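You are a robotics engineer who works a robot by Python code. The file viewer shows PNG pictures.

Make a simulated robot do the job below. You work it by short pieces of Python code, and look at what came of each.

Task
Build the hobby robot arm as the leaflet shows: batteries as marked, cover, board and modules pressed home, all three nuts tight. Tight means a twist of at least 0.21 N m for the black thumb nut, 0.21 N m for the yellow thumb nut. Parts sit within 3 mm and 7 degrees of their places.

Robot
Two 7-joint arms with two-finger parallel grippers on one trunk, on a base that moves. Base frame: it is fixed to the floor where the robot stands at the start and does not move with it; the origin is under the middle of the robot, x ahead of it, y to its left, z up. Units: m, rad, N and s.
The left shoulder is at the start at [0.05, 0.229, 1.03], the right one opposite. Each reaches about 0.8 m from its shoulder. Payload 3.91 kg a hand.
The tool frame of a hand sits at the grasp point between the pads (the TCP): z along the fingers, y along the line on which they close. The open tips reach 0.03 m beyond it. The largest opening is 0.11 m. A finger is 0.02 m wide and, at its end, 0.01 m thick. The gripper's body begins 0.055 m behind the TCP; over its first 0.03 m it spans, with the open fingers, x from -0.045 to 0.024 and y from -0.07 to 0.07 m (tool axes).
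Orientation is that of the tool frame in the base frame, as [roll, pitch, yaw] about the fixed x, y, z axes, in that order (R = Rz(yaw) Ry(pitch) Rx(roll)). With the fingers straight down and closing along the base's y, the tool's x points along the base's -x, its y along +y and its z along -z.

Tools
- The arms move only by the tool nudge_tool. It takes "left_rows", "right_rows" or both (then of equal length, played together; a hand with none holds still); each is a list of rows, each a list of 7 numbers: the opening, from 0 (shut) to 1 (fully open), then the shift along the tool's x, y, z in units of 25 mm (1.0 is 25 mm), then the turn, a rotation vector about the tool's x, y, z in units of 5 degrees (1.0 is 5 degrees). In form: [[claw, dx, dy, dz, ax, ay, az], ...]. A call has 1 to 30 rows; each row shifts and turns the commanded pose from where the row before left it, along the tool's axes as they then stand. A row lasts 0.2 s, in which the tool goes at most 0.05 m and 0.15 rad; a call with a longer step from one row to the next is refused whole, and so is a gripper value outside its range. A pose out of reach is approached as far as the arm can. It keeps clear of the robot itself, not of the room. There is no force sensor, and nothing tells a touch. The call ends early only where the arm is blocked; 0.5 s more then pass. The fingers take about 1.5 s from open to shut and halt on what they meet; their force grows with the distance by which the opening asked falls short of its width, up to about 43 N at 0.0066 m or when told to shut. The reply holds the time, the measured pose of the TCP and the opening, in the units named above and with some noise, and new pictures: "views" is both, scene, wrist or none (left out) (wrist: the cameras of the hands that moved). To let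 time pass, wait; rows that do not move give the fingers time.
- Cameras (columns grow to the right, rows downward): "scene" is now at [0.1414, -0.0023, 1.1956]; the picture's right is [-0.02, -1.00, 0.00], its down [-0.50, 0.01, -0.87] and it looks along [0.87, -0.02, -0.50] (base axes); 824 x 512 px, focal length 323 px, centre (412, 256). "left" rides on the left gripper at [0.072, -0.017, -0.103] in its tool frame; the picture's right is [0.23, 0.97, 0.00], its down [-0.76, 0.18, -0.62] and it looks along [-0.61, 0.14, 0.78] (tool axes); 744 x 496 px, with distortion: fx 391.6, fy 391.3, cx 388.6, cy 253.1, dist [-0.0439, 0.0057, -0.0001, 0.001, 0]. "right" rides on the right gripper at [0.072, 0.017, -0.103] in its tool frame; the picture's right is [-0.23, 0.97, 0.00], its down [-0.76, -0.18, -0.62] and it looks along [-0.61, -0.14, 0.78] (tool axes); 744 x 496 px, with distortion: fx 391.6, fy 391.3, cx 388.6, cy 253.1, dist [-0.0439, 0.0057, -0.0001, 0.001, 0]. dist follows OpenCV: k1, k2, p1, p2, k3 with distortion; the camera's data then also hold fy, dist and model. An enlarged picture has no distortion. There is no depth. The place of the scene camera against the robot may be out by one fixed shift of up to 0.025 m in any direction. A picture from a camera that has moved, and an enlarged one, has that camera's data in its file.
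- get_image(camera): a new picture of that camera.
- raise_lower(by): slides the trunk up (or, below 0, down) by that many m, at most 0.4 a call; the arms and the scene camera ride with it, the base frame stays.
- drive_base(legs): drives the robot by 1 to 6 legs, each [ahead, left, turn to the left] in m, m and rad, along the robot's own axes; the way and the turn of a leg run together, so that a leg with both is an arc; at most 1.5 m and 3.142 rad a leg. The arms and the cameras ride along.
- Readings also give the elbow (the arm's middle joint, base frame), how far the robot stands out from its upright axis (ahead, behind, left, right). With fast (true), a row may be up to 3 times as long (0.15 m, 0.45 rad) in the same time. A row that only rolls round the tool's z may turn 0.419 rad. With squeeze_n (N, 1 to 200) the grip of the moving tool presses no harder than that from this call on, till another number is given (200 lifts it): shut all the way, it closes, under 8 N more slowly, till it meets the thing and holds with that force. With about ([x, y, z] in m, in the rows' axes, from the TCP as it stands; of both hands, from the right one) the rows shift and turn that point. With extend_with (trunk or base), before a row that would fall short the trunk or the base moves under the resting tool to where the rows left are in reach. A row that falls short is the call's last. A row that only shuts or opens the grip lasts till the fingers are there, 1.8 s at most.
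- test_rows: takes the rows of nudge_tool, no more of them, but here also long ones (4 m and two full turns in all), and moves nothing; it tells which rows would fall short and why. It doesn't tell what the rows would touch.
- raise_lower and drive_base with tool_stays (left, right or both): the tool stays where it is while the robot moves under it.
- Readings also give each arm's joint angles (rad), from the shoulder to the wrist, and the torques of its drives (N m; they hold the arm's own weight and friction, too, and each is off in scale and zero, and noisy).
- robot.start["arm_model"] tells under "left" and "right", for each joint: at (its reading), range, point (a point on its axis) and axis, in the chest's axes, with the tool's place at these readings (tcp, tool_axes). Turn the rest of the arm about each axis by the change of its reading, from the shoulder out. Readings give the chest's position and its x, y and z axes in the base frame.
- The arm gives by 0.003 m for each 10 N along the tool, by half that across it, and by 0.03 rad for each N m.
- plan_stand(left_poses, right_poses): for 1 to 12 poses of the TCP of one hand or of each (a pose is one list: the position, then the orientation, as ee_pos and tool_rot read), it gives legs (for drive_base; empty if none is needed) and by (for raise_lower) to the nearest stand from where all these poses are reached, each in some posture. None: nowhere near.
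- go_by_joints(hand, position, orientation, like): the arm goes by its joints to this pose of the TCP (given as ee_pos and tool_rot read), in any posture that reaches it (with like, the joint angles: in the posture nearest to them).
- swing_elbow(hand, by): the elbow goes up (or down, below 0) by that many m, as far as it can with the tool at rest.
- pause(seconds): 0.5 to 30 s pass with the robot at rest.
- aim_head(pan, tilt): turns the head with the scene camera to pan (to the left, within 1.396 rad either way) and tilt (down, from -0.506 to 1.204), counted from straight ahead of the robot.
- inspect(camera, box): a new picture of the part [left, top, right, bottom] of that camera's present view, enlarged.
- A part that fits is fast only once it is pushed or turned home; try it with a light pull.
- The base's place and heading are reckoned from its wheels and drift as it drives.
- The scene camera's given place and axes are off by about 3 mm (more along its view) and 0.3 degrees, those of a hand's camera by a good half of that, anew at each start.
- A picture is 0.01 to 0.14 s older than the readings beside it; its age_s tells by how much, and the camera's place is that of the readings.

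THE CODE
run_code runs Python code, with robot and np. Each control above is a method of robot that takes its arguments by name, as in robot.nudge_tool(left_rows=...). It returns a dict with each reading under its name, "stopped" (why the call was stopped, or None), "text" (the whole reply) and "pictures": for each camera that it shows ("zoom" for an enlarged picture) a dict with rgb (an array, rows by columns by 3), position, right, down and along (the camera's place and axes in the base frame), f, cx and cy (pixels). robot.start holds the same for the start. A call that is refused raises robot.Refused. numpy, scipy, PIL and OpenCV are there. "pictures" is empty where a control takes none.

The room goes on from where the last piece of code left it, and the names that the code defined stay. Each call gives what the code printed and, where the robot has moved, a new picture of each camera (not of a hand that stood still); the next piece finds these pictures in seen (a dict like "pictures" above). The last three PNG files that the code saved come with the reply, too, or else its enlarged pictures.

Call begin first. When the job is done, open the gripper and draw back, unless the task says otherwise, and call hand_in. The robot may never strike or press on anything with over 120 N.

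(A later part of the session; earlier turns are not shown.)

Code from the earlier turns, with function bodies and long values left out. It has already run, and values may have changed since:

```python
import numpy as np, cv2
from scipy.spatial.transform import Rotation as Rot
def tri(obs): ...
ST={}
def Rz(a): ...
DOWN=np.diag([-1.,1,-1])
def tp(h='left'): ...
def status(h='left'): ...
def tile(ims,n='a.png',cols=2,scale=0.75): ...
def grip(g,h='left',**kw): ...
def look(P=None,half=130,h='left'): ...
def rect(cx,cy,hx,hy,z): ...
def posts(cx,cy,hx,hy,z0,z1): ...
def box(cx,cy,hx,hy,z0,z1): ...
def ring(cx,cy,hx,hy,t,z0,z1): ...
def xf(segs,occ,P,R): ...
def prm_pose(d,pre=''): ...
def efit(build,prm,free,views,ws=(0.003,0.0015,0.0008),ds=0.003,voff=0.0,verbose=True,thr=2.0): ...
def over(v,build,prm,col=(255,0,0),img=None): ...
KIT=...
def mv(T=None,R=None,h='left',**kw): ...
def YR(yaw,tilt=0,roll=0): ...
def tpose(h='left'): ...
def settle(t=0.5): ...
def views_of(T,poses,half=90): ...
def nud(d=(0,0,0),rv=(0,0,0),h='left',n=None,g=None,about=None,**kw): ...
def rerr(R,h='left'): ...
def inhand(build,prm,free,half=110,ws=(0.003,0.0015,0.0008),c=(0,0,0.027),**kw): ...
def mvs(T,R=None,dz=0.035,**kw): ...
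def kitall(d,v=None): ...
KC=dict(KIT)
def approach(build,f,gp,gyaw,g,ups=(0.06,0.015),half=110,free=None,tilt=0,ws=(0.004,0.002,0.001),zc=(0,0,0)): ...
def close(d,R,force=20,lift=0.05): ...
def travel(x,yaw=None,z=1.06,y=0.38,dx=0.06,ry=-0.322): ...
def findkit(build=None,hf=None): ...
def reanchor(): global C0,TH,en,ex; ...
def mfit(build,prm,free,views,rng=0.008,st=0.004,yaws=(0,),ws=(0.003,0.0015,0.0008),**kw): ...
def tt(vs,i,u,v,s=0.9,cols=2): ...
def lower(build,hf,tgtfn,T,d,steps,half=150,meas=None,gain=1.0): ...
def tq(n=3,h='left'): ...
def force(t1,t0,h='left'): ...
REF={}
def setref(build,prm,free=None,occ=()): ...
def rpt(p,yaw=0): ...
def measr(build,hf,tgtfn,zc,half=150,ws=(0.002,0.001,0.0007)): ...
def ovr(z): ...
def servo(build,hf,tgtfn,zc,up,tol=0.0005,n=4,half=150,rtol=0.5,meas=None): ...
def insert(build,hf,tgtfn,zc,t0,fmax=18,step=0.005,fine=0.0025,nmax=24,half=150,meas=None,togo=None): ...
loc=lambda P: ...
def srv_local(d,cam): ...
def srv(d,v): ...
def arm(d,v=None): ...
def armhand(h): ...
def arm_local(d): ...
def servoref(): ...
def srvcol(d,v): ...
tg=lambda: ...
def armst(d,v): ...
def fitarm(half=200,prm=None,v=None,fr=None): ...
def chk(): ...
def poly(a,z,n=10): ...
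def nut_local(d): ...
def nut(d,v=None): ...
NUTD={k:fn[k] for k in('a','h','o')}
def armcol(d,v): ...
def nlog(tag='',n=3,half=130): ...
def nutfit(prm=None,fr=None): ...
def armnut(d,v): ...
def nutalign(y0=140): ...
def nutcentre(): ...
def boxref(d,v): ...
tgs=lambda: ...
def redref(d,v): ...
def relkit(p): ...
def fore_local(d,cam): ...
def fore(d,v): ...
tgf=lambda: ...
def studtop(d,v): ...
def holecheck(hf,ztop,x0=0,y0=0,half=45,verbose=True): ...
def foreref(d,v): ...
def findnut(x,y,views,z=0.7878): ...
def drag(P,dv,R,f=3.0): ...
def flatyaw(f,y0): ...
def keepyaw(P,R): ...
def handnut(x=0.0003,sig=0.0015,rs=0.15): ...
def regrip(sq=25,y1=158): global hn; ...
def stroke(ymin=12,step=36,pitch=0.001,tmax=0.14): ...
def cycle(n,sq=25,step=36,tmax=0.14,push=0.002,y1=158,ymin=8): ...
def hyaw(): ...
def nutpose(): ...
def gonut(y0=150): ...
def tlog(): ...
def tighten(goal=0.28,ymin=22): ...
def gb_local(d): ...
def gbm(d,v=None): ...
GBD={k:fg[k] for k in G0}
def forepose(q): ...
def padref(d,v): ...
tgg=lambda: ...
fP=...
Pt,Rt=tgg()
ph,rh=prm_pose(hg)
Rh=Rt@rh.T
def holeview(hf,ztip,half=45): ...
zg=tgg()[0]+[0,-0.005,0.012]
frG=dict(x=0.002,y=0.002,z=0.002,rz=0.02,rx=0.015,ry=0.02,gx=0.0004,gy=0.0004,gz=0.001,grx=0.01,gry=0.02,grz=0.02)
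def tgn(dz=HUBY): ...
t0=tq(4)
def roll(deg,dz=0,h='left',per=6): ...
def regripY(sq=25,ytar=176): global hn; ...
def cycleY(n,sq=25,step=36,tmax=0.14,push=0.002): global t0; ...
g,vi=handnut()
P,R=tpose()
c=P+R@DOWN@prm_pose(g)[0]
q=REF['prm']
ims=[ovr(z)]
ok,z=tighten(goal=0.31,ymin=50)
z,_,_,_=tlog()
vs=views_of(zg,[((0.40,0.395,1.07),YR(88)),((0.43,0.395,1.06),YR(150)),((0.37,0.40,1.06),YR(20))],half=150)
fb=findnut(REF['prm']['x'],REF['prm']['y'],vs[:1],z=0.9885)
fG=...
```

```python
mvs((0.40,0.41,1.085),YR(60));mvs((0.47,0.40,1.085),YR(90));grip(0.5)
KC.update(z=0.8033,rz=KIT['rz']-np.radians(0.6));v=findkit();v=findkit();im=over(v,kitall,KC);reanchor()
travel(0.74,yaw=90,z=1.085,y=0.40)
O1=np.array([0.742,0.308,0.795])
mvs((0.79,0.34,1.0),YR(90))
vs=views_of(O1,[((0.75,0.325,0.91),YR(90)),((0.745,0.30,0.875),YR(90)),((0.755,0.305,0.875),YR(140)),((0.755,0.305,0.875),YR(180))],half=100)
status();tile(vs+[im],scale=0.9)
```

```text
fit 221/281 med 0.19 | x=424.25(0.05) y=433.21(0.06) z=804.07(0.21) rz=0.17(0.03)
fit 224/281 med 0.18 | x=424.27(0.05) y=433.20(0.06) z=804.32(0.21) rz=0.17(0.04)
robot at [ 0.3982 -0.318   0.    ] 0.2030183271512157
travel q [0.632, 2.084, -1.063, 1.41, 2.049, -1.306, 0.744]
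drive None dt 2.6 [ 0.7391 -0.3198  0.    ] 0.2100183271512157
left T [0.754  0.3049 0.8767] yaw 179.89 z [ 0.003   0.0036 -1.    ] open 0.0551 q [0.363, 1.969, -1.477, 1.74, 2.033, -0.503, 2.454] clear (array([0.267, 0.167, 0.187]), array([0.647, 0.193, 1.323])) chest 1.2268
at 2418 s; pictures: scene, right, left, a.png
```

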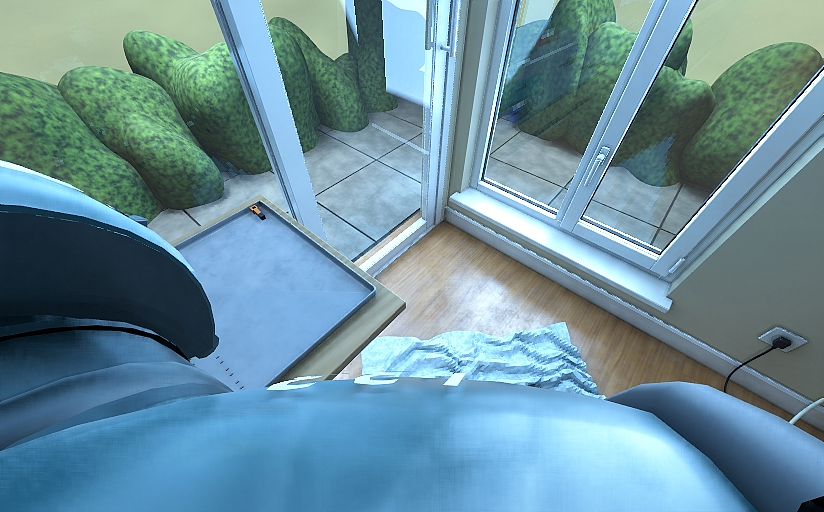

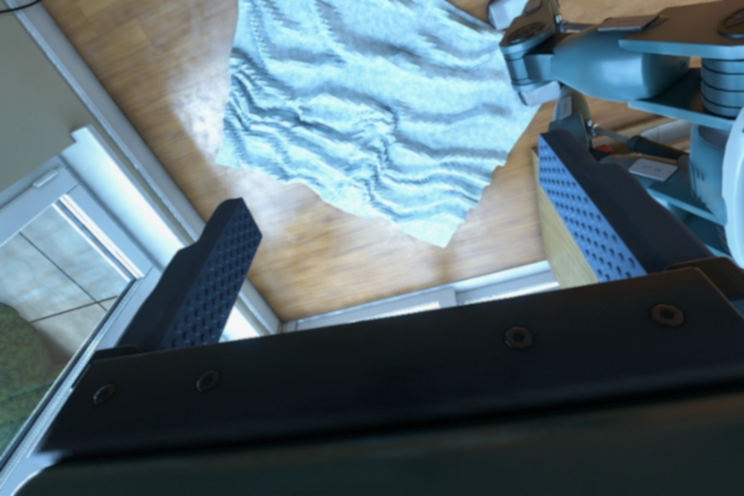

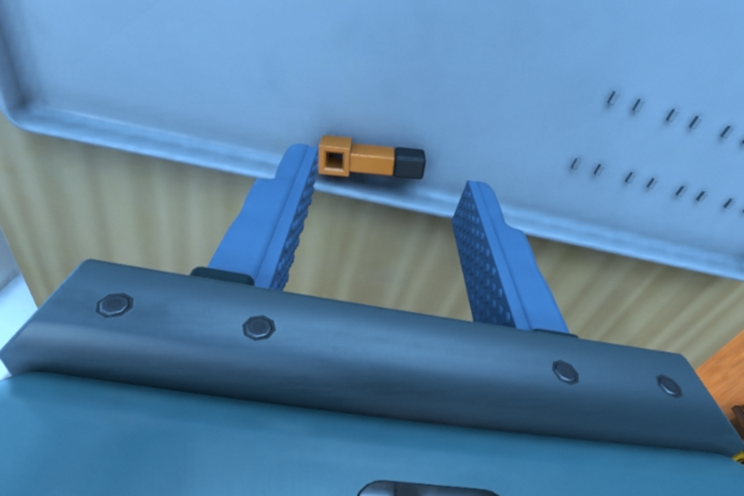

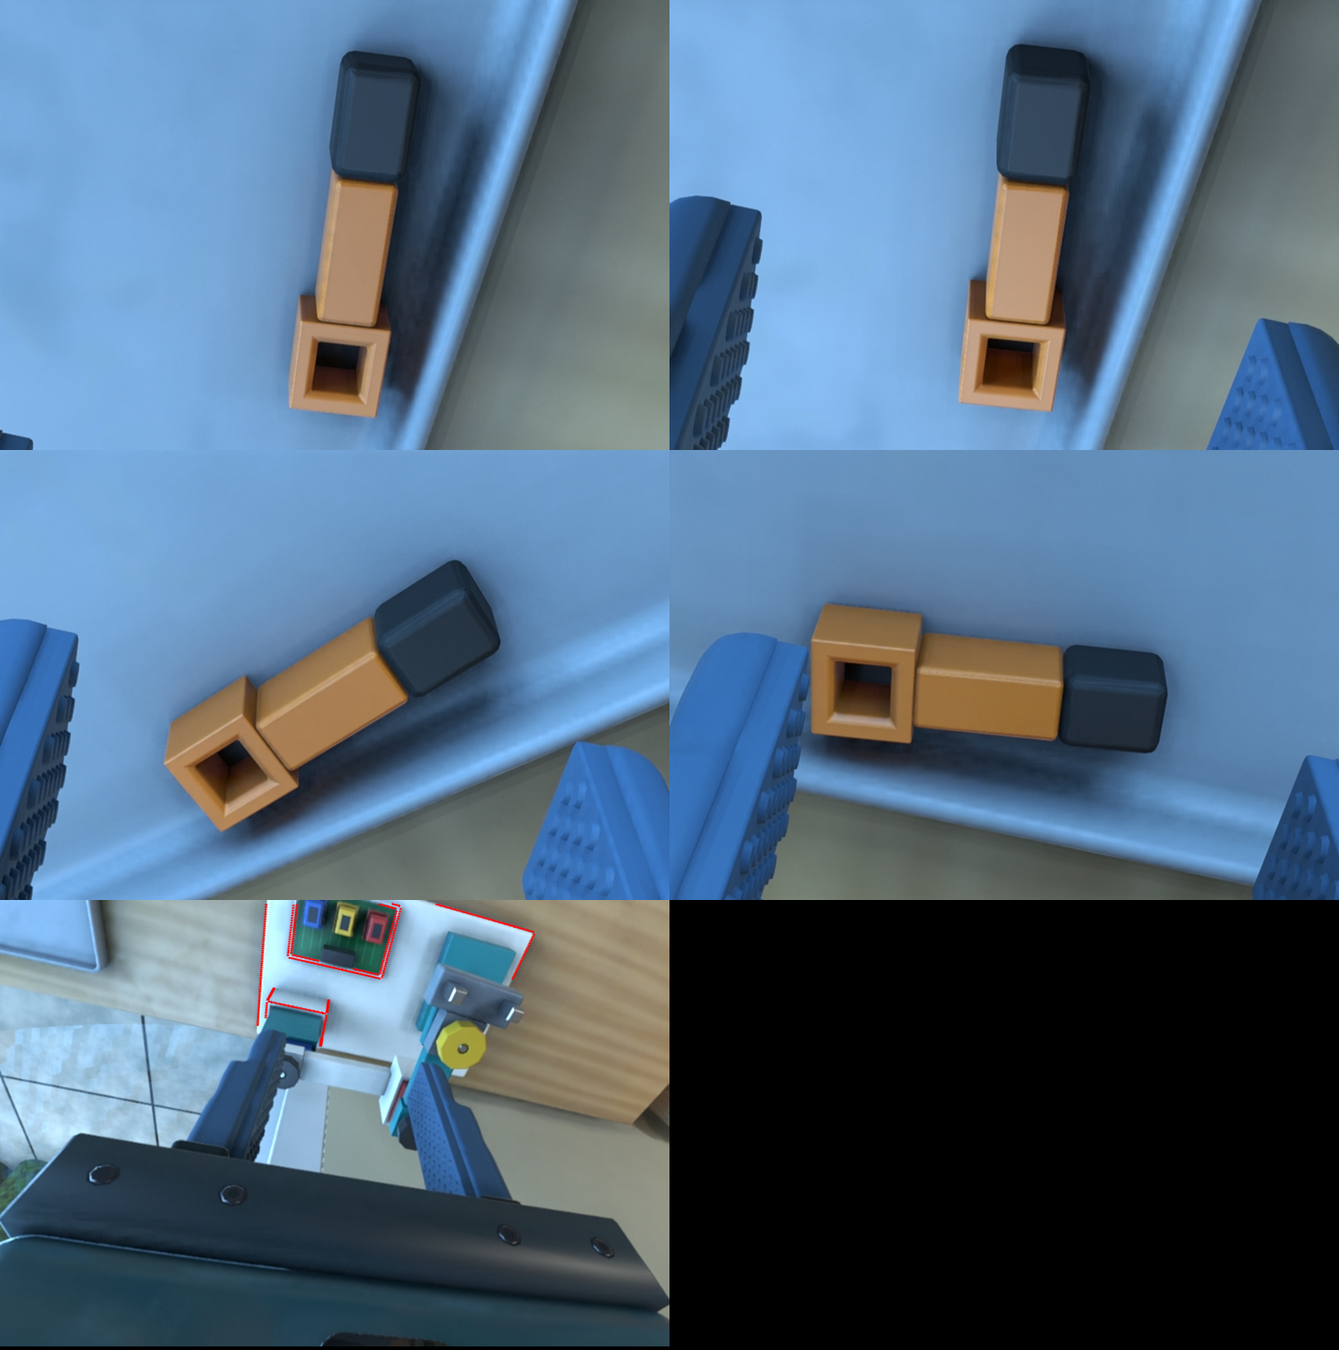

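```python
pts=dict(
 A=[tt(vs,0,290,407),tt(vs,1,961,402),tt(vs,2,165,761),tt(vs,3,812,642)],
 B=[tt(vs,0,376,416),tt(vs,1,1052,410),tt(vs,2,221,830),tt(vs,3,812,733)],
 C=[tt(vs,0,388,331),tt(vs,1,1065,328),tt(vs,2,297,783),tt(vs,3,910,742)],
 D=[tt(vs,0,298,323),tt(vs,1,967,320),tt(vs,2,244,712),tt(vs,3,914,651)],
 Dlow=[tt(vs,0,301,296),tt(vs,1,971,281),tt(vs,2,246,677),tt(vs,3,922,614)],
 tipB=[tt(vs,0,412,75),tt(vs,1,1083,85),tt(vs,2,496,647),tt(vs,3,1155,747)],
 tipA=[tt(vs,0,355,69),tt(vs,1,1016,80),tt(vs,2,463,596),tt(vs,3,1160,692)],
 beamB=[tt(vs,0,394,186),tt(vs,1,1063,189),tt(vs,2,404,697),tt(vs,3,1055,736)],
 beamA=[tt(vs,0,341,180),tt(vs,1,1008,184),tt(vs,2,375,651),tt(vs,3,1058,682)])
X={k:tri(o) for k,o in pts.items()}
hc=sum(X[k][0] for k in 'ABCD')/4;an=np.arctan2(*((X['tipA'][0]+X['tipB'][0])/2-hc)[1::-1]);print(hc,np.degrees(an))
Y={k:Rz(-an)@(X[k][0]-[hc[0],hc[1],0.7845]) for k in X}
for k in X: print(k,(Y[k]*1000).round(1),X[k][1])
def of_local(d):
    """origin: centre of the socket's underside; +x to the tip"""
    segs=rect(0,0,d['a'],d['a'],d['h'])+rect(0,0,d['a'],d['a'],0.0003)+posts(0,0,d['a'],d['a'],0,d['h'])+rect(0,0,d['o'],d['o'],d['h']-d['c'])
    occ=ring(0,0,d['a'],d['a'],d['a']-d['o'],0,d['h']-d['c'])+ring(0,0,d['a'],d['a'],0.0015,0,d['h'])
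    x0=d['a'];x1=d['t0']
    for s in(-1,1):
        segs.append((np.array([x0+0.001,s*(d['w']-0.0003),d['wh']-0.0003]),np.array([x1-0.001,s*(d['w']-0.0003),d['wh']-0.0003])))
        segs.append((np.array([x0+0.001,s*(d['w']-0.0003),d['wb']]),np.array([x1-0.001,s*(d['w']-0.0003),d['wb']])))
    occ.append(box((x0+x1)/2,0,(x1-x0)/2,d['w']-0.0004,d['wb'],d['wh']-0.0004))
    cx=(d['t0']+d['t1'])/2;hx=(d['t1']-d['t0'])/2
    for z in(d['th']-0.0006,d['tb']+0.0006):
        for a,b in rect(cx,0,hx-0.0005,d['tw']-0.0005,z):
            u=(b-a)/np.linalg.norm(b-a);segs.append((a+0.002*u,b-0.002*u))
    occ.append(box(cx,0,hx-0.0006,d['tw']-0.0006,d['tb']+0.0006,d['th']-0.0007))
    return segs,occ
def ofm(d,v=None): return xf(*of_local(d),*prm_pose(d))
O0=dict(a=np.mean([abs(Y[k][:2]) for k in 'ABCD']),h=Y['A'][2],o=0.0041,c=0.0013,w=0.005,wh=Y['beamA'][2]+0.0005,wb=0.001,t0=Y['beamA'][0]+0.001,t1=Y['tipA'][0]+0.001,tw=0.006,th=Y['tipA'][2]+0.0005,tb=0.0003)
fr={k:0.0007 for k in O0};fr.update(x=0.002,y=0.002,z=0.002,rz=0.02)
fo=efit(ofm,dict(O0,x=hc[0],y=hc[1],z=0.7845,rz=an),fr,vs,ws=(0.0015,0.001,0.0006),ds=0.001,voff=0.0007)
OFD={k:fo[k] for k in O0}
tile([over(w,ofm,fo) for w in fo['_views']],scale=0.9)
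```

```text
[0.7361 0.3291 0.7976] -83.06276036074551
A [-7.5  7.3 13.1] [0.0003, 0.0002, 0.0005, 0.0003]
B [-7.6 -7.7 12.8] [0.0004, 0.0002, 0.0005, 0.0002]
C [ 7.4 -7.4 12.9] [0.0001, 0.0, 0.0004, 0.0002]
D [ 7.6  7.7 13.8] [0.0002, 0.0001, 0.0003, 0.0001]
Dlow [ 7.4  7.3 -0.2] [0.0005, 0.0002, 0.0003, 0.0004]
tipB [44.9 -4.4 13.3] [0.0004, 0.0002, 0.0005, 0.0004]
tipA [44.5  4.4 12.4] [0.0007, 0.0004, 0.0003, 0.0002]
beamB [29.5 -4.2 12.7] [0.0005, 0.0003, 0.0006, 0.0002]
beamA [29.1  3.9 11.3] [0.0004, 0.0003, 0.0002, 0.0001]
fit 829/856 med 0.04 | a=7.57(0.05) h=13.46(0.24) o=4.20(0.06) c=0.78(0.18) w=5.28(0.05) wh=13.30(0.25) wb=0.76(0.30) t0=29.07(0.21) t1=46.07(0.26) tw=6.37(0.07) th=12.87(0.30) tb=0.62(0.36) x=736.28(0.46) y=329.06(0.46) z=784.78(1.08) rz=-83.15(0.12)
at 2418 s; pictures: a.png
```

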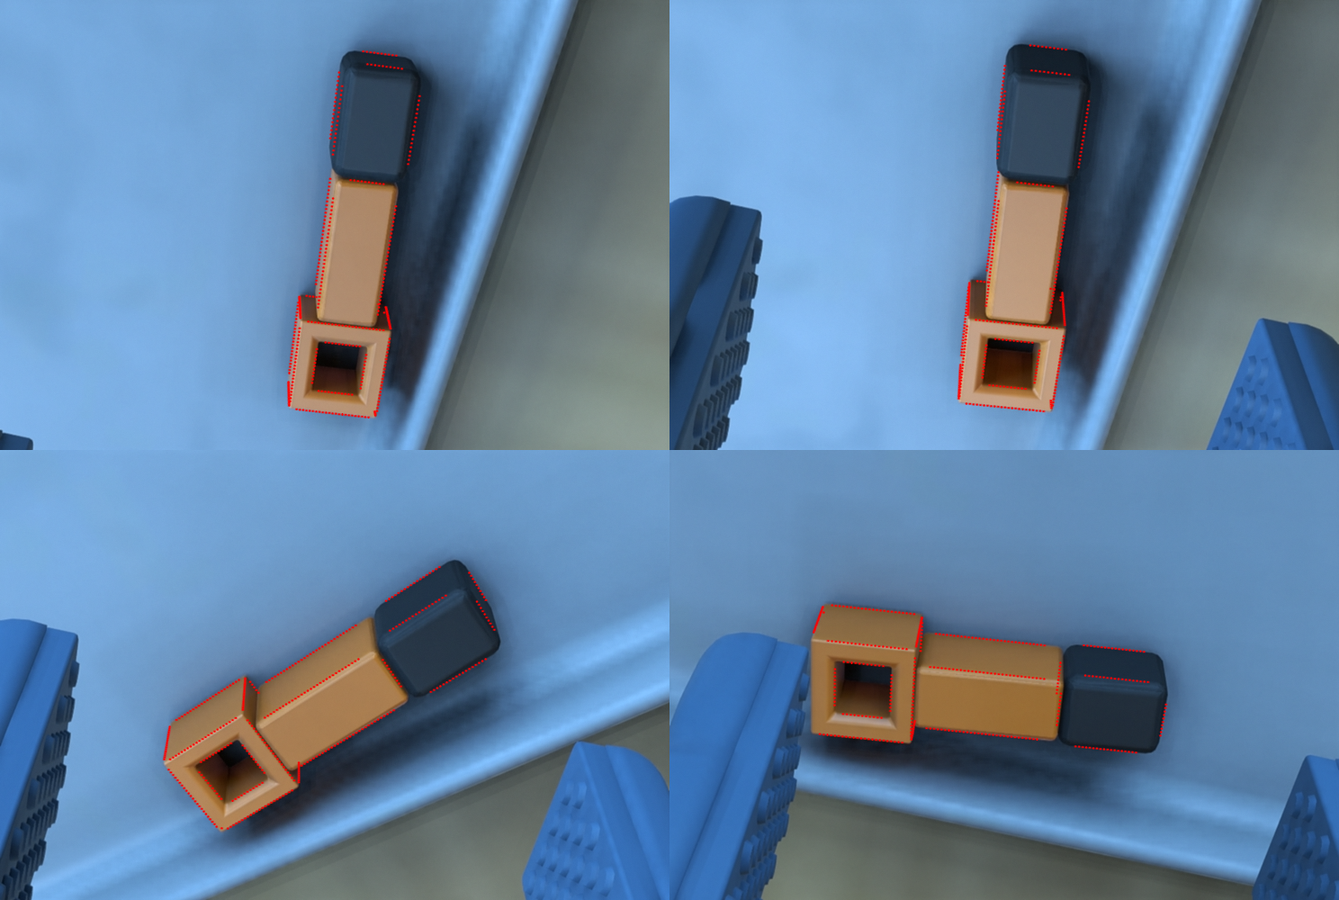

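```python
f0={k:v for k,v in fo.items() if not k.startswith('_')}
f,d,R,ims=approach(ofm,f0,(0.0192,0.004,0.035),270,0.57,ups=(0.035,0.018),half=110,zc=(0.019,0,0.008),ws=(0.003,0.0015,0.0008))
print(d);status();assert np.linalg.norm(d[:2])<0.003
t0=tq(2);nud(d,rerr(R),n=3);print(force(tq(2),t0));zdown=tp()[2]
grip(0.0,squeeze_n=15);settle();print(ST['left_opening']);nud((0.002,0,0.025),n=3);settle();ims.append(look())
nud((0.07,0,0),n=4);settle();nud((0,0,zdown+0.0005-tp()[2]),n=3);settle();print(force(tq(2),t0),tp())
grip(0.6);nud((0,0,0.05),n=3);settle();ims.append(look())
tile(ims)
```

```text
fit 68/69 med 0.04 | x=736.05(0.36) y=329.03(0.11) z=785.11(0.76) rz=-83.20(0.32)
fit 66/69 med 0.04 | x=736.03(0.40) y=329.39(0.11) z=785.35(0.73) rz=-83.12(0.33)
[-0.0003  0.0003 -0.0172]
left T [0.7421 0.311  0.8373] yaw 186.88 z [-0.0048 -0.0022 -1.    ] open 0.0629 q [0.347, 1.862, -1.534, 1.637, 2.079, -0.447, 2.512] clear (array([0.243, 0.151, 0.185]), array([0.656, 0.204, 1.293])) chest 1.2268
[ 0.3646  0.0126 -0.8914]
0.053
[-1.435   0.4814 -2.3581] [0.8152 0.3105 0.8196]
at 2433 s; pictures: scene, left, a.png
```

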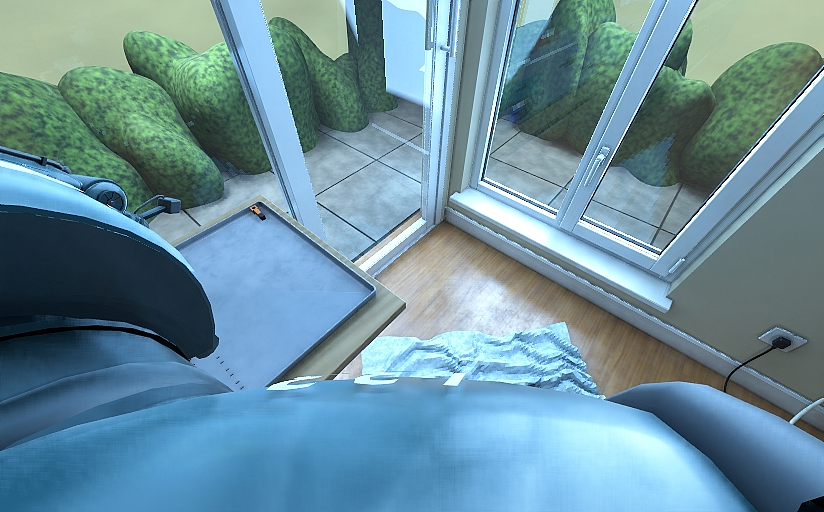

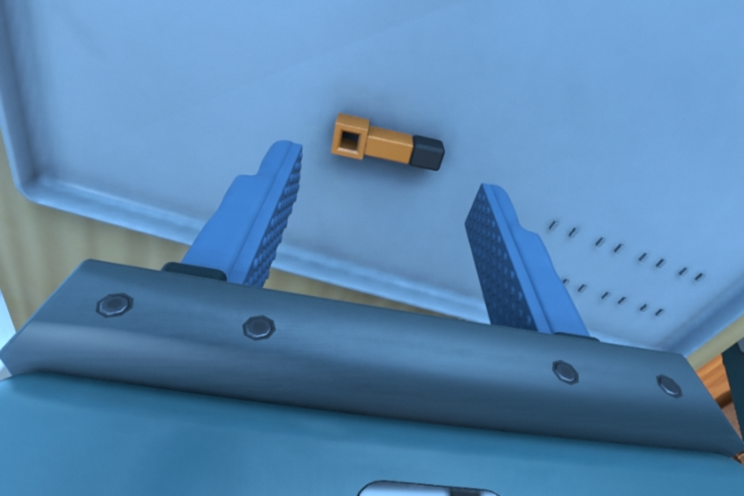

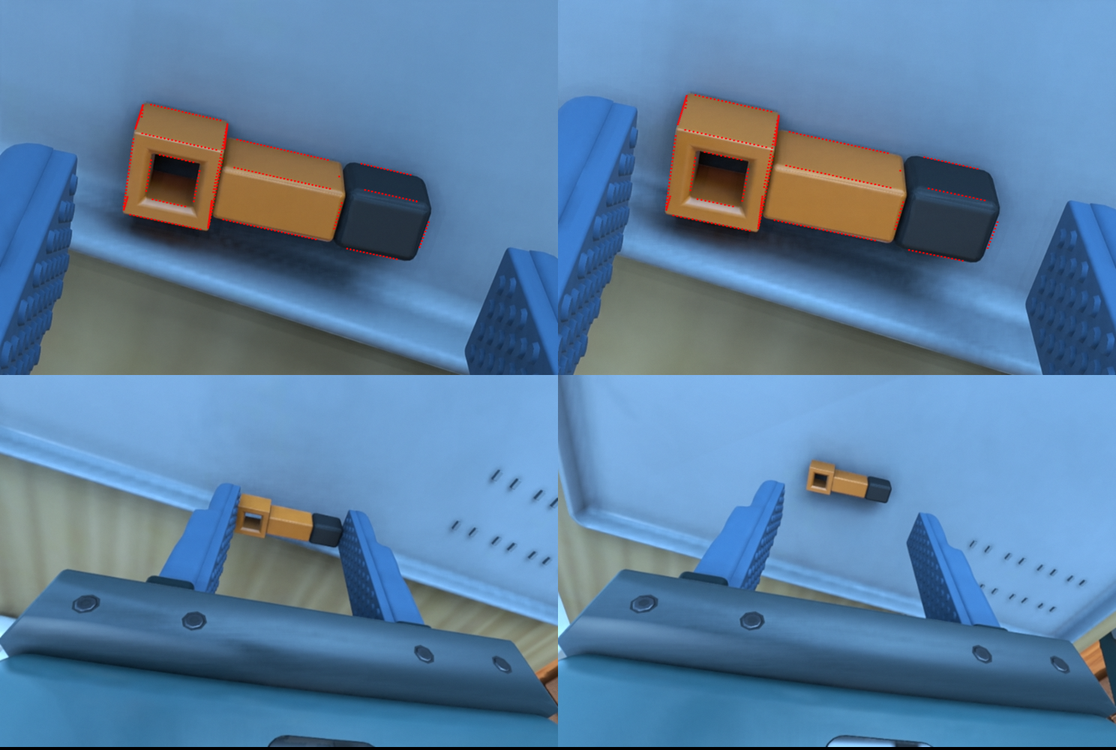

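```python
def pickof(x,y,rz):
    global ho
    v=look(np.array([x,y,0.792])+Rz(rz)@[0.019,0,0],110)
    f=mfit(ofm,dict(OFD,x=x,y=y,z=0.7848,rz=rz),dict(x=0.002,y=0.002,z=0.001,rz=0.05),[v],rng=0.004,st=0.002,ds=0.001)
    f={k:q for k,q in f.items() if not k.startswith('_')}
    f,d,R,ims=approach(ofm,f,(0.0015,0,0.0335),180,0.22,ups=(0.04,0.018),half=100,zc=(0.015,0,0.008),ws=(0.003,0.0015,0.0008))
    print(d);status();assert np.linalg.norm(d[:2])<0.003
    close(d,R,force=30,lift=0.05)
    ho,vi=inhand(ofm,dict(OFD,x=0.0015,y=0,z=-0.0335,rz=-np.pi),dict(x=0.0015,y=0.0003,z=0.001,rz=0.02,rx=0.01,ry=0.02),half=120,ws=(0.002,0.001,0.0005),c=(0.018,0,0.026),ds=0.001)
    P,R=tpose();return ims+[over(vi,ofm,ho),look(P+R@np.array((0,0,0.026)),45)]
mv((0.812,0.315,0.88),YR(130));settle()
ims=pickof(0.809,0.329,np.radians(-83));tile(ims)
```

```text
score 0.99
fit 217/219 med 0.05 | x=808.54(0.17) y=328.92(0.15) z=784.69(0.50) rz=-83.20(0.17)
fit 58/63 med 0.04 | x=808.63(0.16) y=329.15(0.36) z=784.73(0.82) rz=-83.05(0.33)
fit 57/61 med 0.05 | x=807.76(0.16) y=329.62(0.40) z=784.79(0.79) rz=-83.02(0.35)
[ 0.0004  0.0002 -0.0178]
left T [0.8068 0.3278 0.8363] yaw 97.27 z [-0.0039 -0.0055 -1.    ] open 0.0242 q [0.469, 1.751, -1.433, 1.531, 1.901, -0.648, 1.117] clear (array([0.219, 0.178, 0.249]), array([0.664, 0.212, 1.262])) chest 1.229
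opening 0.015 0.015 [0.8082 0.3271 0.8688]
fit 124/132 med 0.03 | x=1.57(0.44) y=-0.05(0.14) z=-33.84(0.61) rz=-179.91(0.29) rx=-0.21(0.42) ry=-0.03(0.77)
at 2447 s; pictures: scene, left, a.png
```

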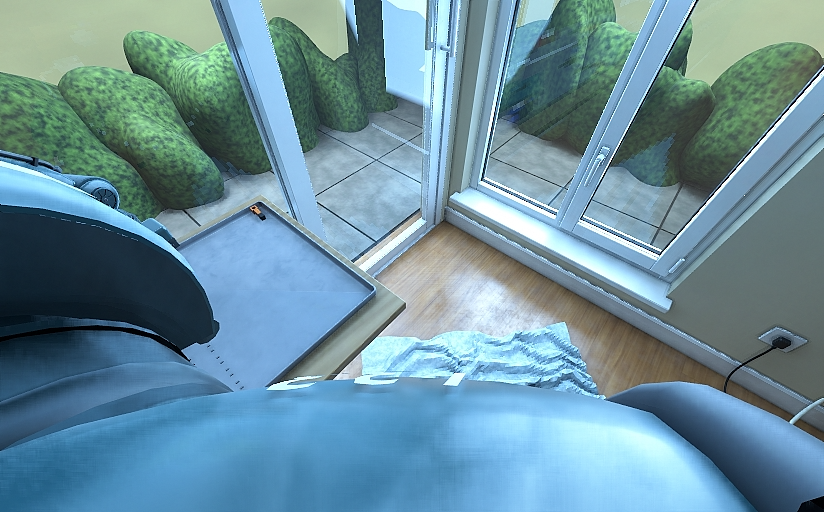

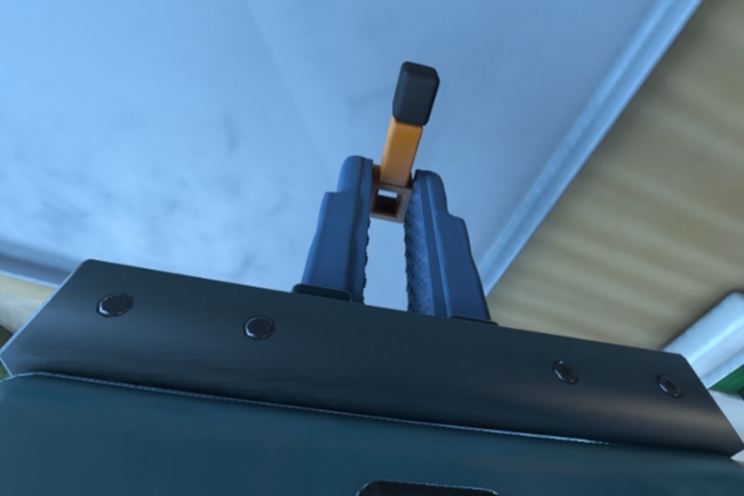

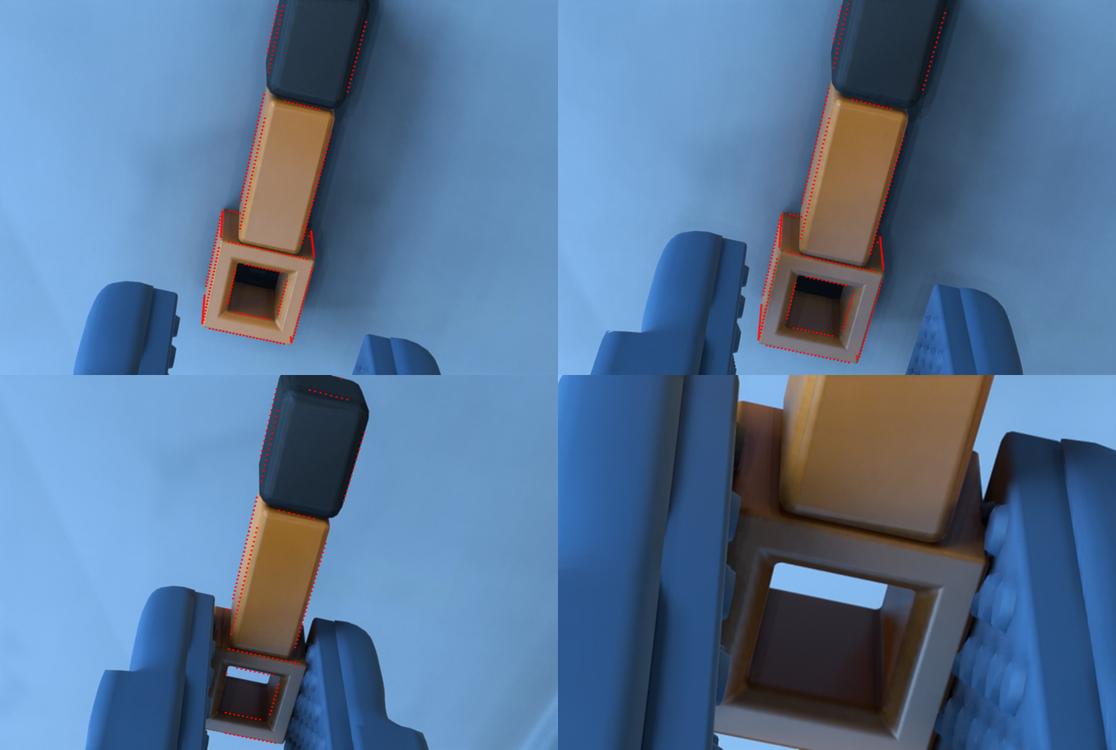

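```python
mvs((0.82,0.35,0.98),YR(92))
travel(0.40,yaw=90,z=1.09,y=0.40)
def refind(build=None,hf=None):
    KC.update(x=KIT['x'],y=KIT['y'],z=0.8035,rz=KIT['rz']);v=findkit(build,hf)
    f=mfit(kitall,KC,dict(x=0.003,y=0.003,z=0.0007,rz=0.01),[v],rng=0.004,st=0.004,ws=(0.003,0.0015,0.0008));KC.update({k:f[k] for k in('x','y','z','rz')});im=over(v,kitall,KC);reanchor();return im
mvs((0.49,0.40,1.085));im=refind(ofm,ho)
def gbref(d,v):
    P,R=prm_pose(d);a,b=gb_local(GBD)
    n,m=xf(*nut_local(NUTD),np.array([0,0,d['nz']]),Rz(d['nrz']));a=a+n;b=b+m+[box(0,0,0.006,0.006,0.013,d['nz']+0.008)]
    for s,k in((-1,'l'),(1,'r')):
        if k+'z' in d:
            g,h=xf(*of_local(OFD),np.array([GBD['px']+d[k+'x'],s*GBD['py']+d[k+'y'],d[k+'z']]),Rot.from_euler('xyz',[d.get(k+'rx',0),d[k+'ry'],d[k+'rz']]).as_matrix());a=a+g;b=b+h
    return xf(a,b,P,R)
P,R=prm_pose(fG);Rg=R@Rot.from_euler('xyz',[fG['grx'],fG['gry'],fG['grz']]).as_matrix();e=Rot.from_matrix(Rg).as_euler('xyz')
# the last fit was made in a frame turned by -0.7 degrees about the kit
Pg=np.array([KIT['x'],KIT['y'],0])+Rz(np.radians(0.7))@(P+R@[fG['gx'],fG['gy'],fG['gz']]-[0.42426,0.4332,0])
setref(gbref,dict(x=Pg[0],y=Pg[1],z=Pg[2],rx=e[0],ry=e[1],rz=e[2]+np.radians(0.7),nz=fG['nz']-fG['gz'],nrz=fG['nrz']-fG['grz']),free=dict(x=0.002,y=0.002,z=0.001,rz=0.01,rx=0.003,ry=0.003))
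PEG=-1
tgo=lambda: rpt((GBD['px'],PEG*GBD['py'],GBD['bh']+0.0003),0)
P=tgo()[0];zc=rpt((0.018,PEG*0.008,0.02))[0];vv=[]
for T in[(P[0]+0.055,P[1]+0.015,1.07),(P[0]-0.025,P[1]+0.015,1.07)]:
    mvs(T,YR(86));settle();z=measr(ofm,ho,tgo,zc,130,ws=(0.003,0.002,0.001,0.0007))[0];vv.append(z)
fP=efit(gbref,REF['prm'],dict(x=0.002,y=0.002,z=0.002,rz=0.02,rx=0.01,ry=0.01,nz=0.001,nrz=0.05),vv,voff=0.0006,ws=(0.002,0.001,0.0006),ds=0.0015)
REF['prm'].update({k:fP[k] for k in REF['prm']})
Pt,Rt=tgo();ph,rh=prm_pose(ho);Rh=Rt@rh.T
mvs(Pt-Rh@ph+[0,0,0.035],Rh@DOWN.T);settle()
z,cur,d,rv=servo(ofm,ho,tgo,zc,0.024,half=130,meas=measr,tol=0.0005,rtol=0.7,n=3)
status();tile([over(w,gbref,fP) for w in fP['_views']]+[ovr(z),im])
```

```text
travel q [0.618, 2.075, -1.037, 1.393, 2.047, -1.321, 0.747]
drive None dt 2.7 [ 0.4017 -0.3227  0.    ] 0.2010183271512157
fit 220/274 med 0.16 | x=422.64(0.06) y=433.47(0.06) z=804.22(0.20) rz=0.94(0.04)
score 0.93
fit 238/273 med 0.11 | x=422.64(0.05) y=433.45(0.05) z=804.27(0.20) rz=0.94(0.03)
robot at [ 0.402  -0.3225  0.    ] 0.19988309045895258
Traceback (most recent call last):
  File "code185", line 22, in <module>
    mvs(T,YR(86));settle();z=measr(ofm,ho,tgo,zc,130,ws=(0.003,0.002,0.001,0.0007))[0];vv.append(z)
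                             ~~~~~^^^^^^^^^^^^^^^^^^^^^^^^^^^^^^^^^^^^^^^^^^^^^^^^^
  File "code85", line 13, in measr
    Ph,Rh=hpose(z);ro=xf([],REF['build'](REF['prm'],z)[1],-Rh.T@Ph,Rh.T)[1]
                            ~~~~~~~~~~~~^^^^^^^^^^^^^^
  File "code185", line 12, in gbref
    g,h=xf(*of_local(OFD),np.array([GBD['px']+d[k+'x'],s*GBD['py']+d[k+'y'],d[k+'z']]),Rot.from_euler('xyz',[d.get(k+'rx',0),d[k+'ry'],d[k+'rz']]).as_matrix());a=a+g;b=b+h
                                                                                                                             ~^^^^^^^^
KeyError: 'rry'
at 2456 s; pictures: scene, right, left, 5182_zoom.png
```

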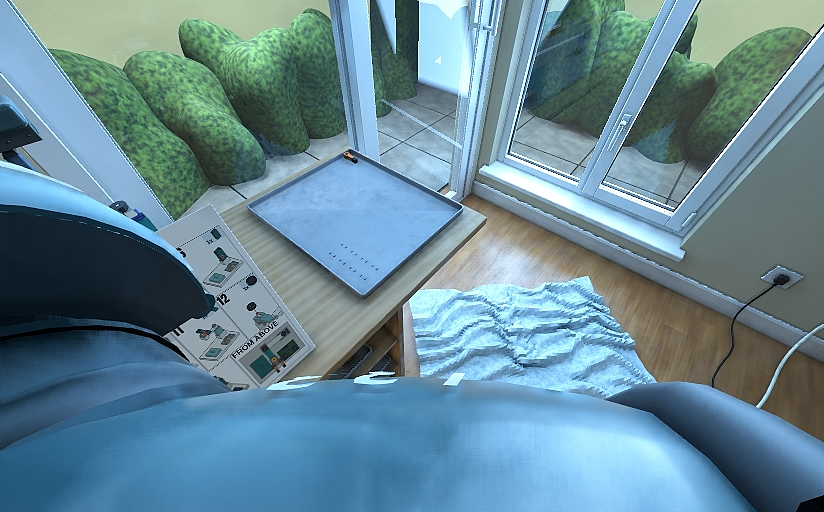

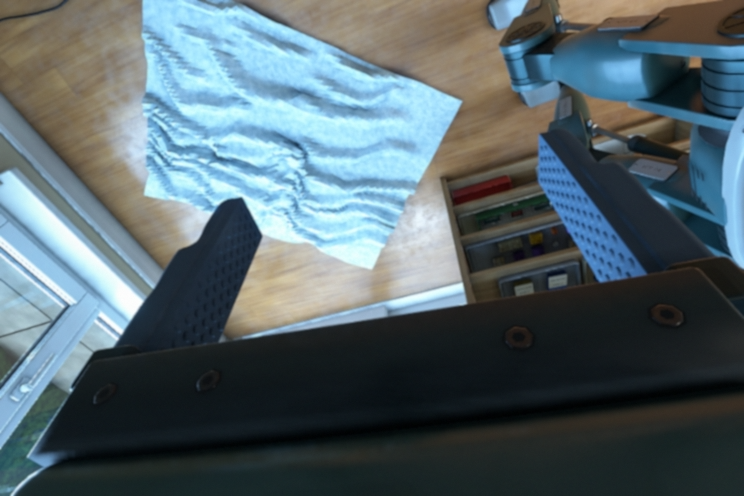

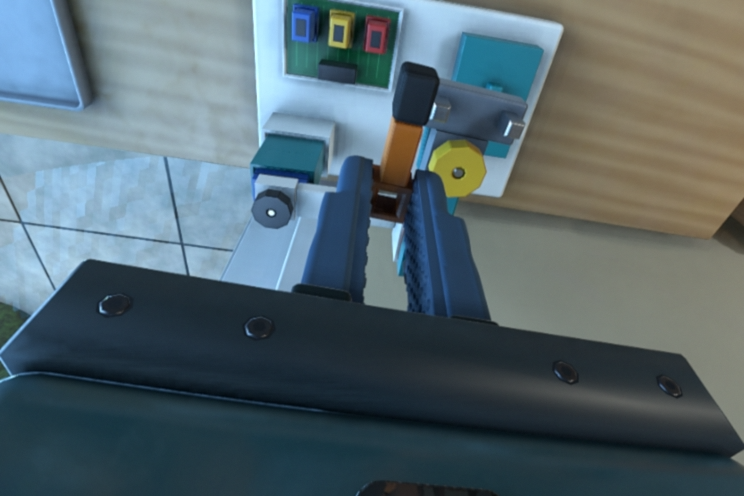

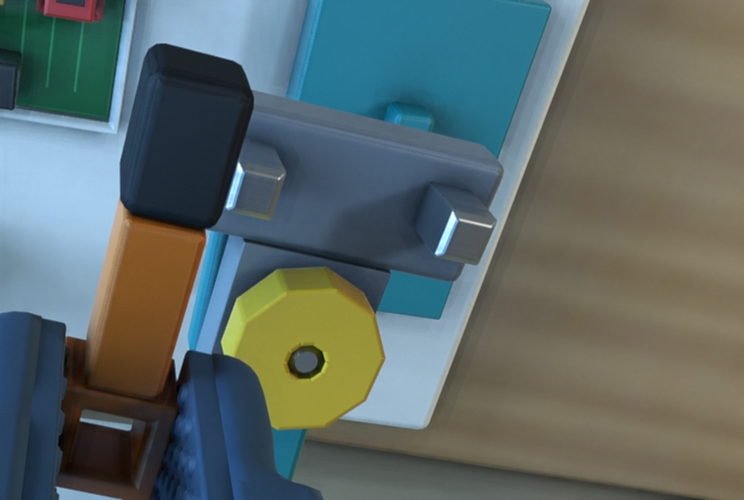

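```python
def gbref(d,v):
    P,R=prm_pose(d);a,b=gb_local(GBD)
    n,m=xf(*nut_local(NUTD),np.array([0,0,d['nz']]),Rz(d['nrz']));a=a+n;b=b+m+[box(0,0,0.006,0.006,0.013,d['nz']+0.008)]
    for s,k in((-1,'A'),(1,'B')):
        if k+'z' in d:
            g,h=xf(*of_local(OFD),np.array([GBD['px']+d[k+'x'],s*GBD['py']+d[k+'y'],d[k+'z']]),Rot.from_euler('xyz',[d.get(k+'rx',0),d[k+'ry'],d[k+'rz']]).as_matrix());a=a+g;b=b+h
    return xf(a,b,P,R)
REF['build']=gbref;vv=[]
for T in[(P[0]+0.055,P[1]+0.015,1.07),(P[0]-0.025,P[1]+0.015,1.07)]:
    mvs(T,YR(86));settle();z=measr(ofm,ho,tgo,zc,130,ws=(0.003,0.002,0.001,0.0007))[0];vv.append(z)
fP=efit(gbref,REF['prm'],dict(x=0.002,y=0.002,z=0.002,rz=0.02,rx=0.01,ry=0.01,nz=0.001,nrz=0.05),vv,voff=0.0006,ws=(0.002,0.001,0.0006),ds=0.0015)
REF['prm'].update({k:fP[k] for k in REF['prm']})
Pt,Rt=tgo();ph,rh=prm_pose(ho);Rh=Rt@rh.T
mvs(Pt-Rh@ph+[0,0,0.035],Rh@DOWN.T);settle()
z,cur,d,rv=servo(ofm,ho,tgo,zc,0.024,half=130,meas=measr,tol=0.0005,rtol=0.7,n=3)
status();tile([over(w,gbref,fP) for w in fP['_views']]+[ovr(z),im])
```

```text
ref 324/400 [400.  404.5 970.9] -93.56 | to go [-56.99 -16.11 -53.1 ] [ 0.3 -2.1  0.3] | slip [-0.  -0.  -0.1] [-0.1 -0.  -0. ] (106/128)
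ref 445/544 [399.1 404.4 970. ] -93.52 | to go [ 22.35 -16.12 -53.25] [ 0.2 -1.9  0.3] | slip [-0.1 -0.1 -0.1] [ 0.  -0.1  0.1] (93/118)
fit 605/649 med 0.09 | x=399.40(0.43) y=404.48(0.43) z=970.25(0.53) rz=-93.47(0.11) rx=1.57(0.20) ry=-0.18(0.24) nz=16.91(0.20) nrz=124.27(0.60)
ref 157/180 [399.4 404.1 970.6] -93.62 | to go [ -0.45  -0.48 -35.77] [-0.1  0.4 -0.2] | slip [-0.1 -0.1 -0. ] [-0.  -0.   0.1] (95/122)
ref 129/154 [400.  404.3 970.6] -93.63 | to go [ -0.36  -0.86 -22.78] [-0.2 -0.3 -0.2] | slip [-0.1 -0.1 -0. ] [ 0.  -0.   0.1] (91/117)
ref 134/156 [400.  404.4 970.7] -93.68 | to go [ -0.05  -0.59 -25.17] [-0.2 -0.4 -0.2] | slip [-0.1 -0.1  0. ] [ 0.  -0.   0.1] (92/119)
left T [0.3784 0.3783 1.0418] yaw 86.43 z [ 0.0265 -0.0017 -0.9996] open 0.015 q [0.819, 2.229, -1.433, 1.534, 2.093, -1.126, 0.529] clear (array([0.289, 0.234, 0.173]), array([0.233, 0.14 , 1.349])) chest 1.2285
at 2463 s; pictures: scene, left, a.png
```

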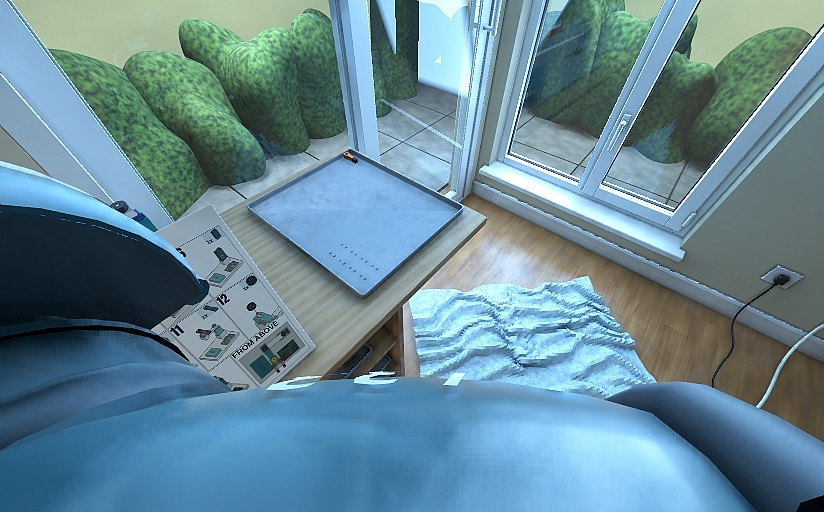

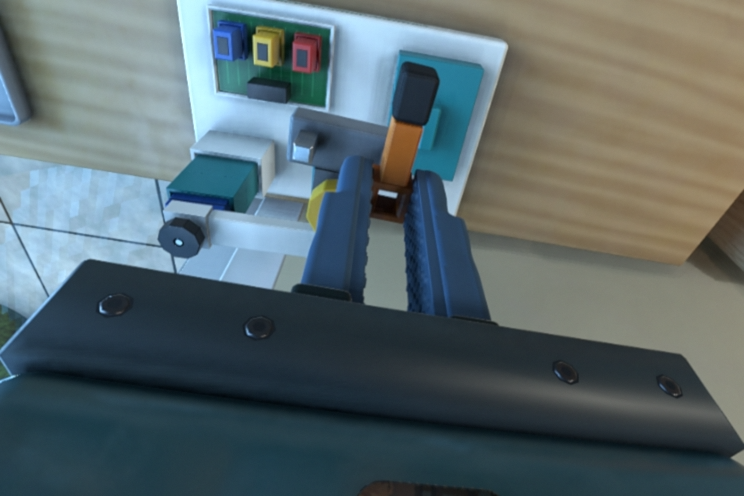

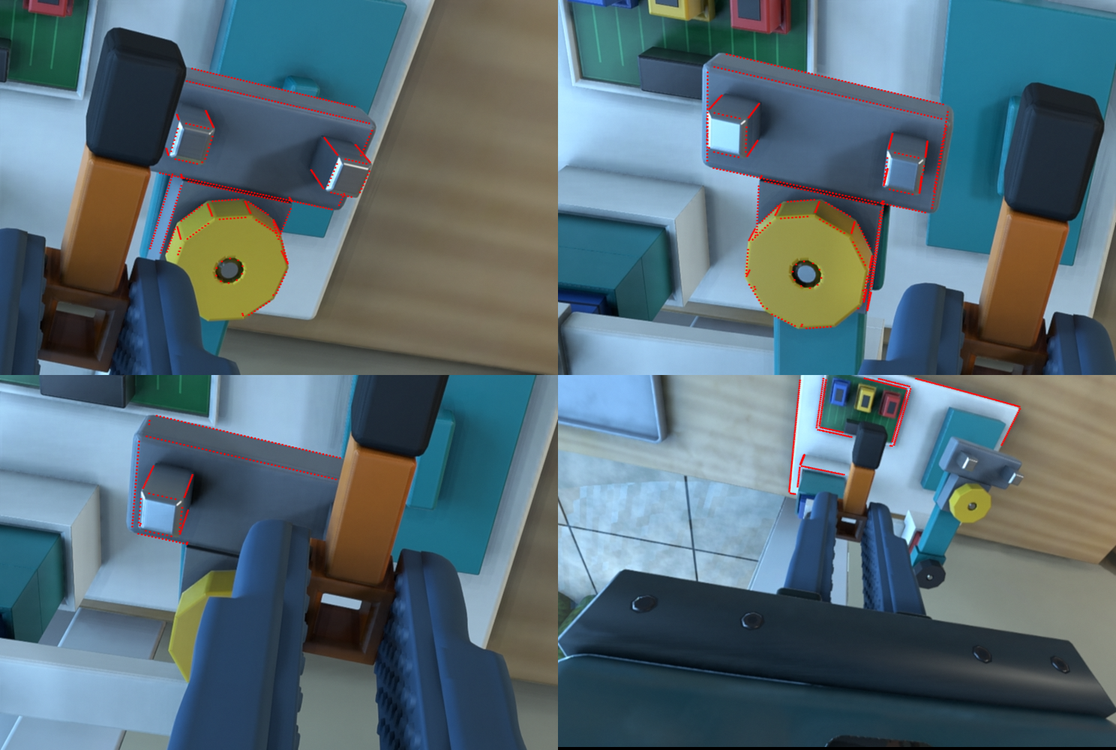

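```python
zs,d=lower(ofm,ho,tgo,zc,d,(0.021,0.018),half=130,gain=0.6,meas=measr)
if np.linalg.norm(d[:2])>0.0005:
    nud((0,0,0.003));nud((0.6*d[0],0.6*d[1],-0.003));settle();z,cur,d,rv=measr(ofm,ho,tgo,zc,130)
t0=tq(4)
z,tot,F=insert(ofm,ho,tgo,zc,t0,fmax=4,step=0.003,fine=0.002,half=130,togo=-d[2],meas=measr,nmax=12)
P,R=tpose();tile([ovr(zs[-1]),ovr(z),look(P+R@np.array((0,0,0.024)),50),z['full']])
```

```text
ref 129/154 [399.7 404.8 971.1] -93.65 | to go [ -0.24   0.43 -20.2 ] [-0.3 -0.4 -0.2] | slip [-0.  -0.1 -0. ] [ 0.  -0.   0.1] (91/116)
ref 130/152 [399.9 404.  971.3] -93.62 | to go [ -0.34   0.23 -17.57] [-0.3 -0.4 -0.2] | slip [-0.  -0.1 -0. ] [-0.  -0.   0.2] (89/114)
pushed 3.0 F [ 0.3 -0.1 -0.8] ref 130/152 [399.7 403.6 971.3] -93.6 | to go [ -0.34   0.09 -14.39] [-0.3 -0.5 -0.2] | slip [-0.  -0.1 -0. ] [-0.  -0.1  0.1] (84/113)
pushed 6.0 F [-0.1  0.1 -0.3] ref 128/154 [401.1 403.4 971.4] -93.55 | to go [ -0.13  -0.22 -11.84] [-0.3 -0.5 -0.1] | slip [-0.  -0.1  0. ] [-0.  -0.   0.1] (92/112)
pushed 9.0 F [ 0.4 -0.  -0.1] ref 120/174 [400.8 403.  971. ] -93.54 | to go [ 1.06 -0.38 -8.59] [-0.3 -0.4 -0.1] | slip [-0. -0.  0.] [ 0.  -0.   0.2] (89/110)
pushed 12.0 F [ 0.2 -0.4 -0.2] ref 115/172 [400.9 403.3 971. ] -93.42 | to go [ 1.   -0.46 -5.71] [-0.4 -0.5 -0. ] | slip [-0.1 -0.  -0. ] [ 0.  -0.   0.2] (89/110)
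pushed 15.0 F [ 0.1 -0.  -0.6] ref 118/162 [401.  403.2 970.8] -93.4 | to go [ 1.09 -0.65 -2.57] [-0.3 -0.5  0. ] | slip [-0.1  0.   0. ] [ 0.1 -0.1  0.2] (84/107)
pushed 17.0 F [-0.3 -0.2 -0.3] ref 117/166 [400.  402.6 970.8] -93.47 | to go [ 1.25 -0.47 -1.31] [-0.3 -0.4 -0. ] | slip [-0.1  0.   0. ] [ 0.1 -0.   0.2] (85/102)
pushed 19.0 F [ 0.2 -0.6 -0.2] ref 120/164 [400.4 404.4 971.3] -93.37 | to go [ 1.21 -0.69  0.78] [-0.3 -0.4  0.1] | slip [-0.1 -0.   0.1] [ 0.  -0.1  0.2] (79/102)
pushed 21.0 F [-0.5  0.   1.7] ref 104/160 [399.8 403.  971.1] -93.25 | to go [ 0.83 -1.13  2.35] [-0.4 -0.4  0.1] | slip [-0.  -0.   0.1] [ 0.1 -0.   0.2] (72/93)
pushed 23.0 F [-1.4 -1.8  4.5] ref 109/160 [399.6 403.1 970.4] -93.13 | to go [ 0.82 -1.03  2.34] [-0.4 -0.5  0.3] | slip [-0.1 -0.   0.1] [ 0.1 -0.   0.2] (69/85)
at 2482 s; pictures: scene, left, a.png
```

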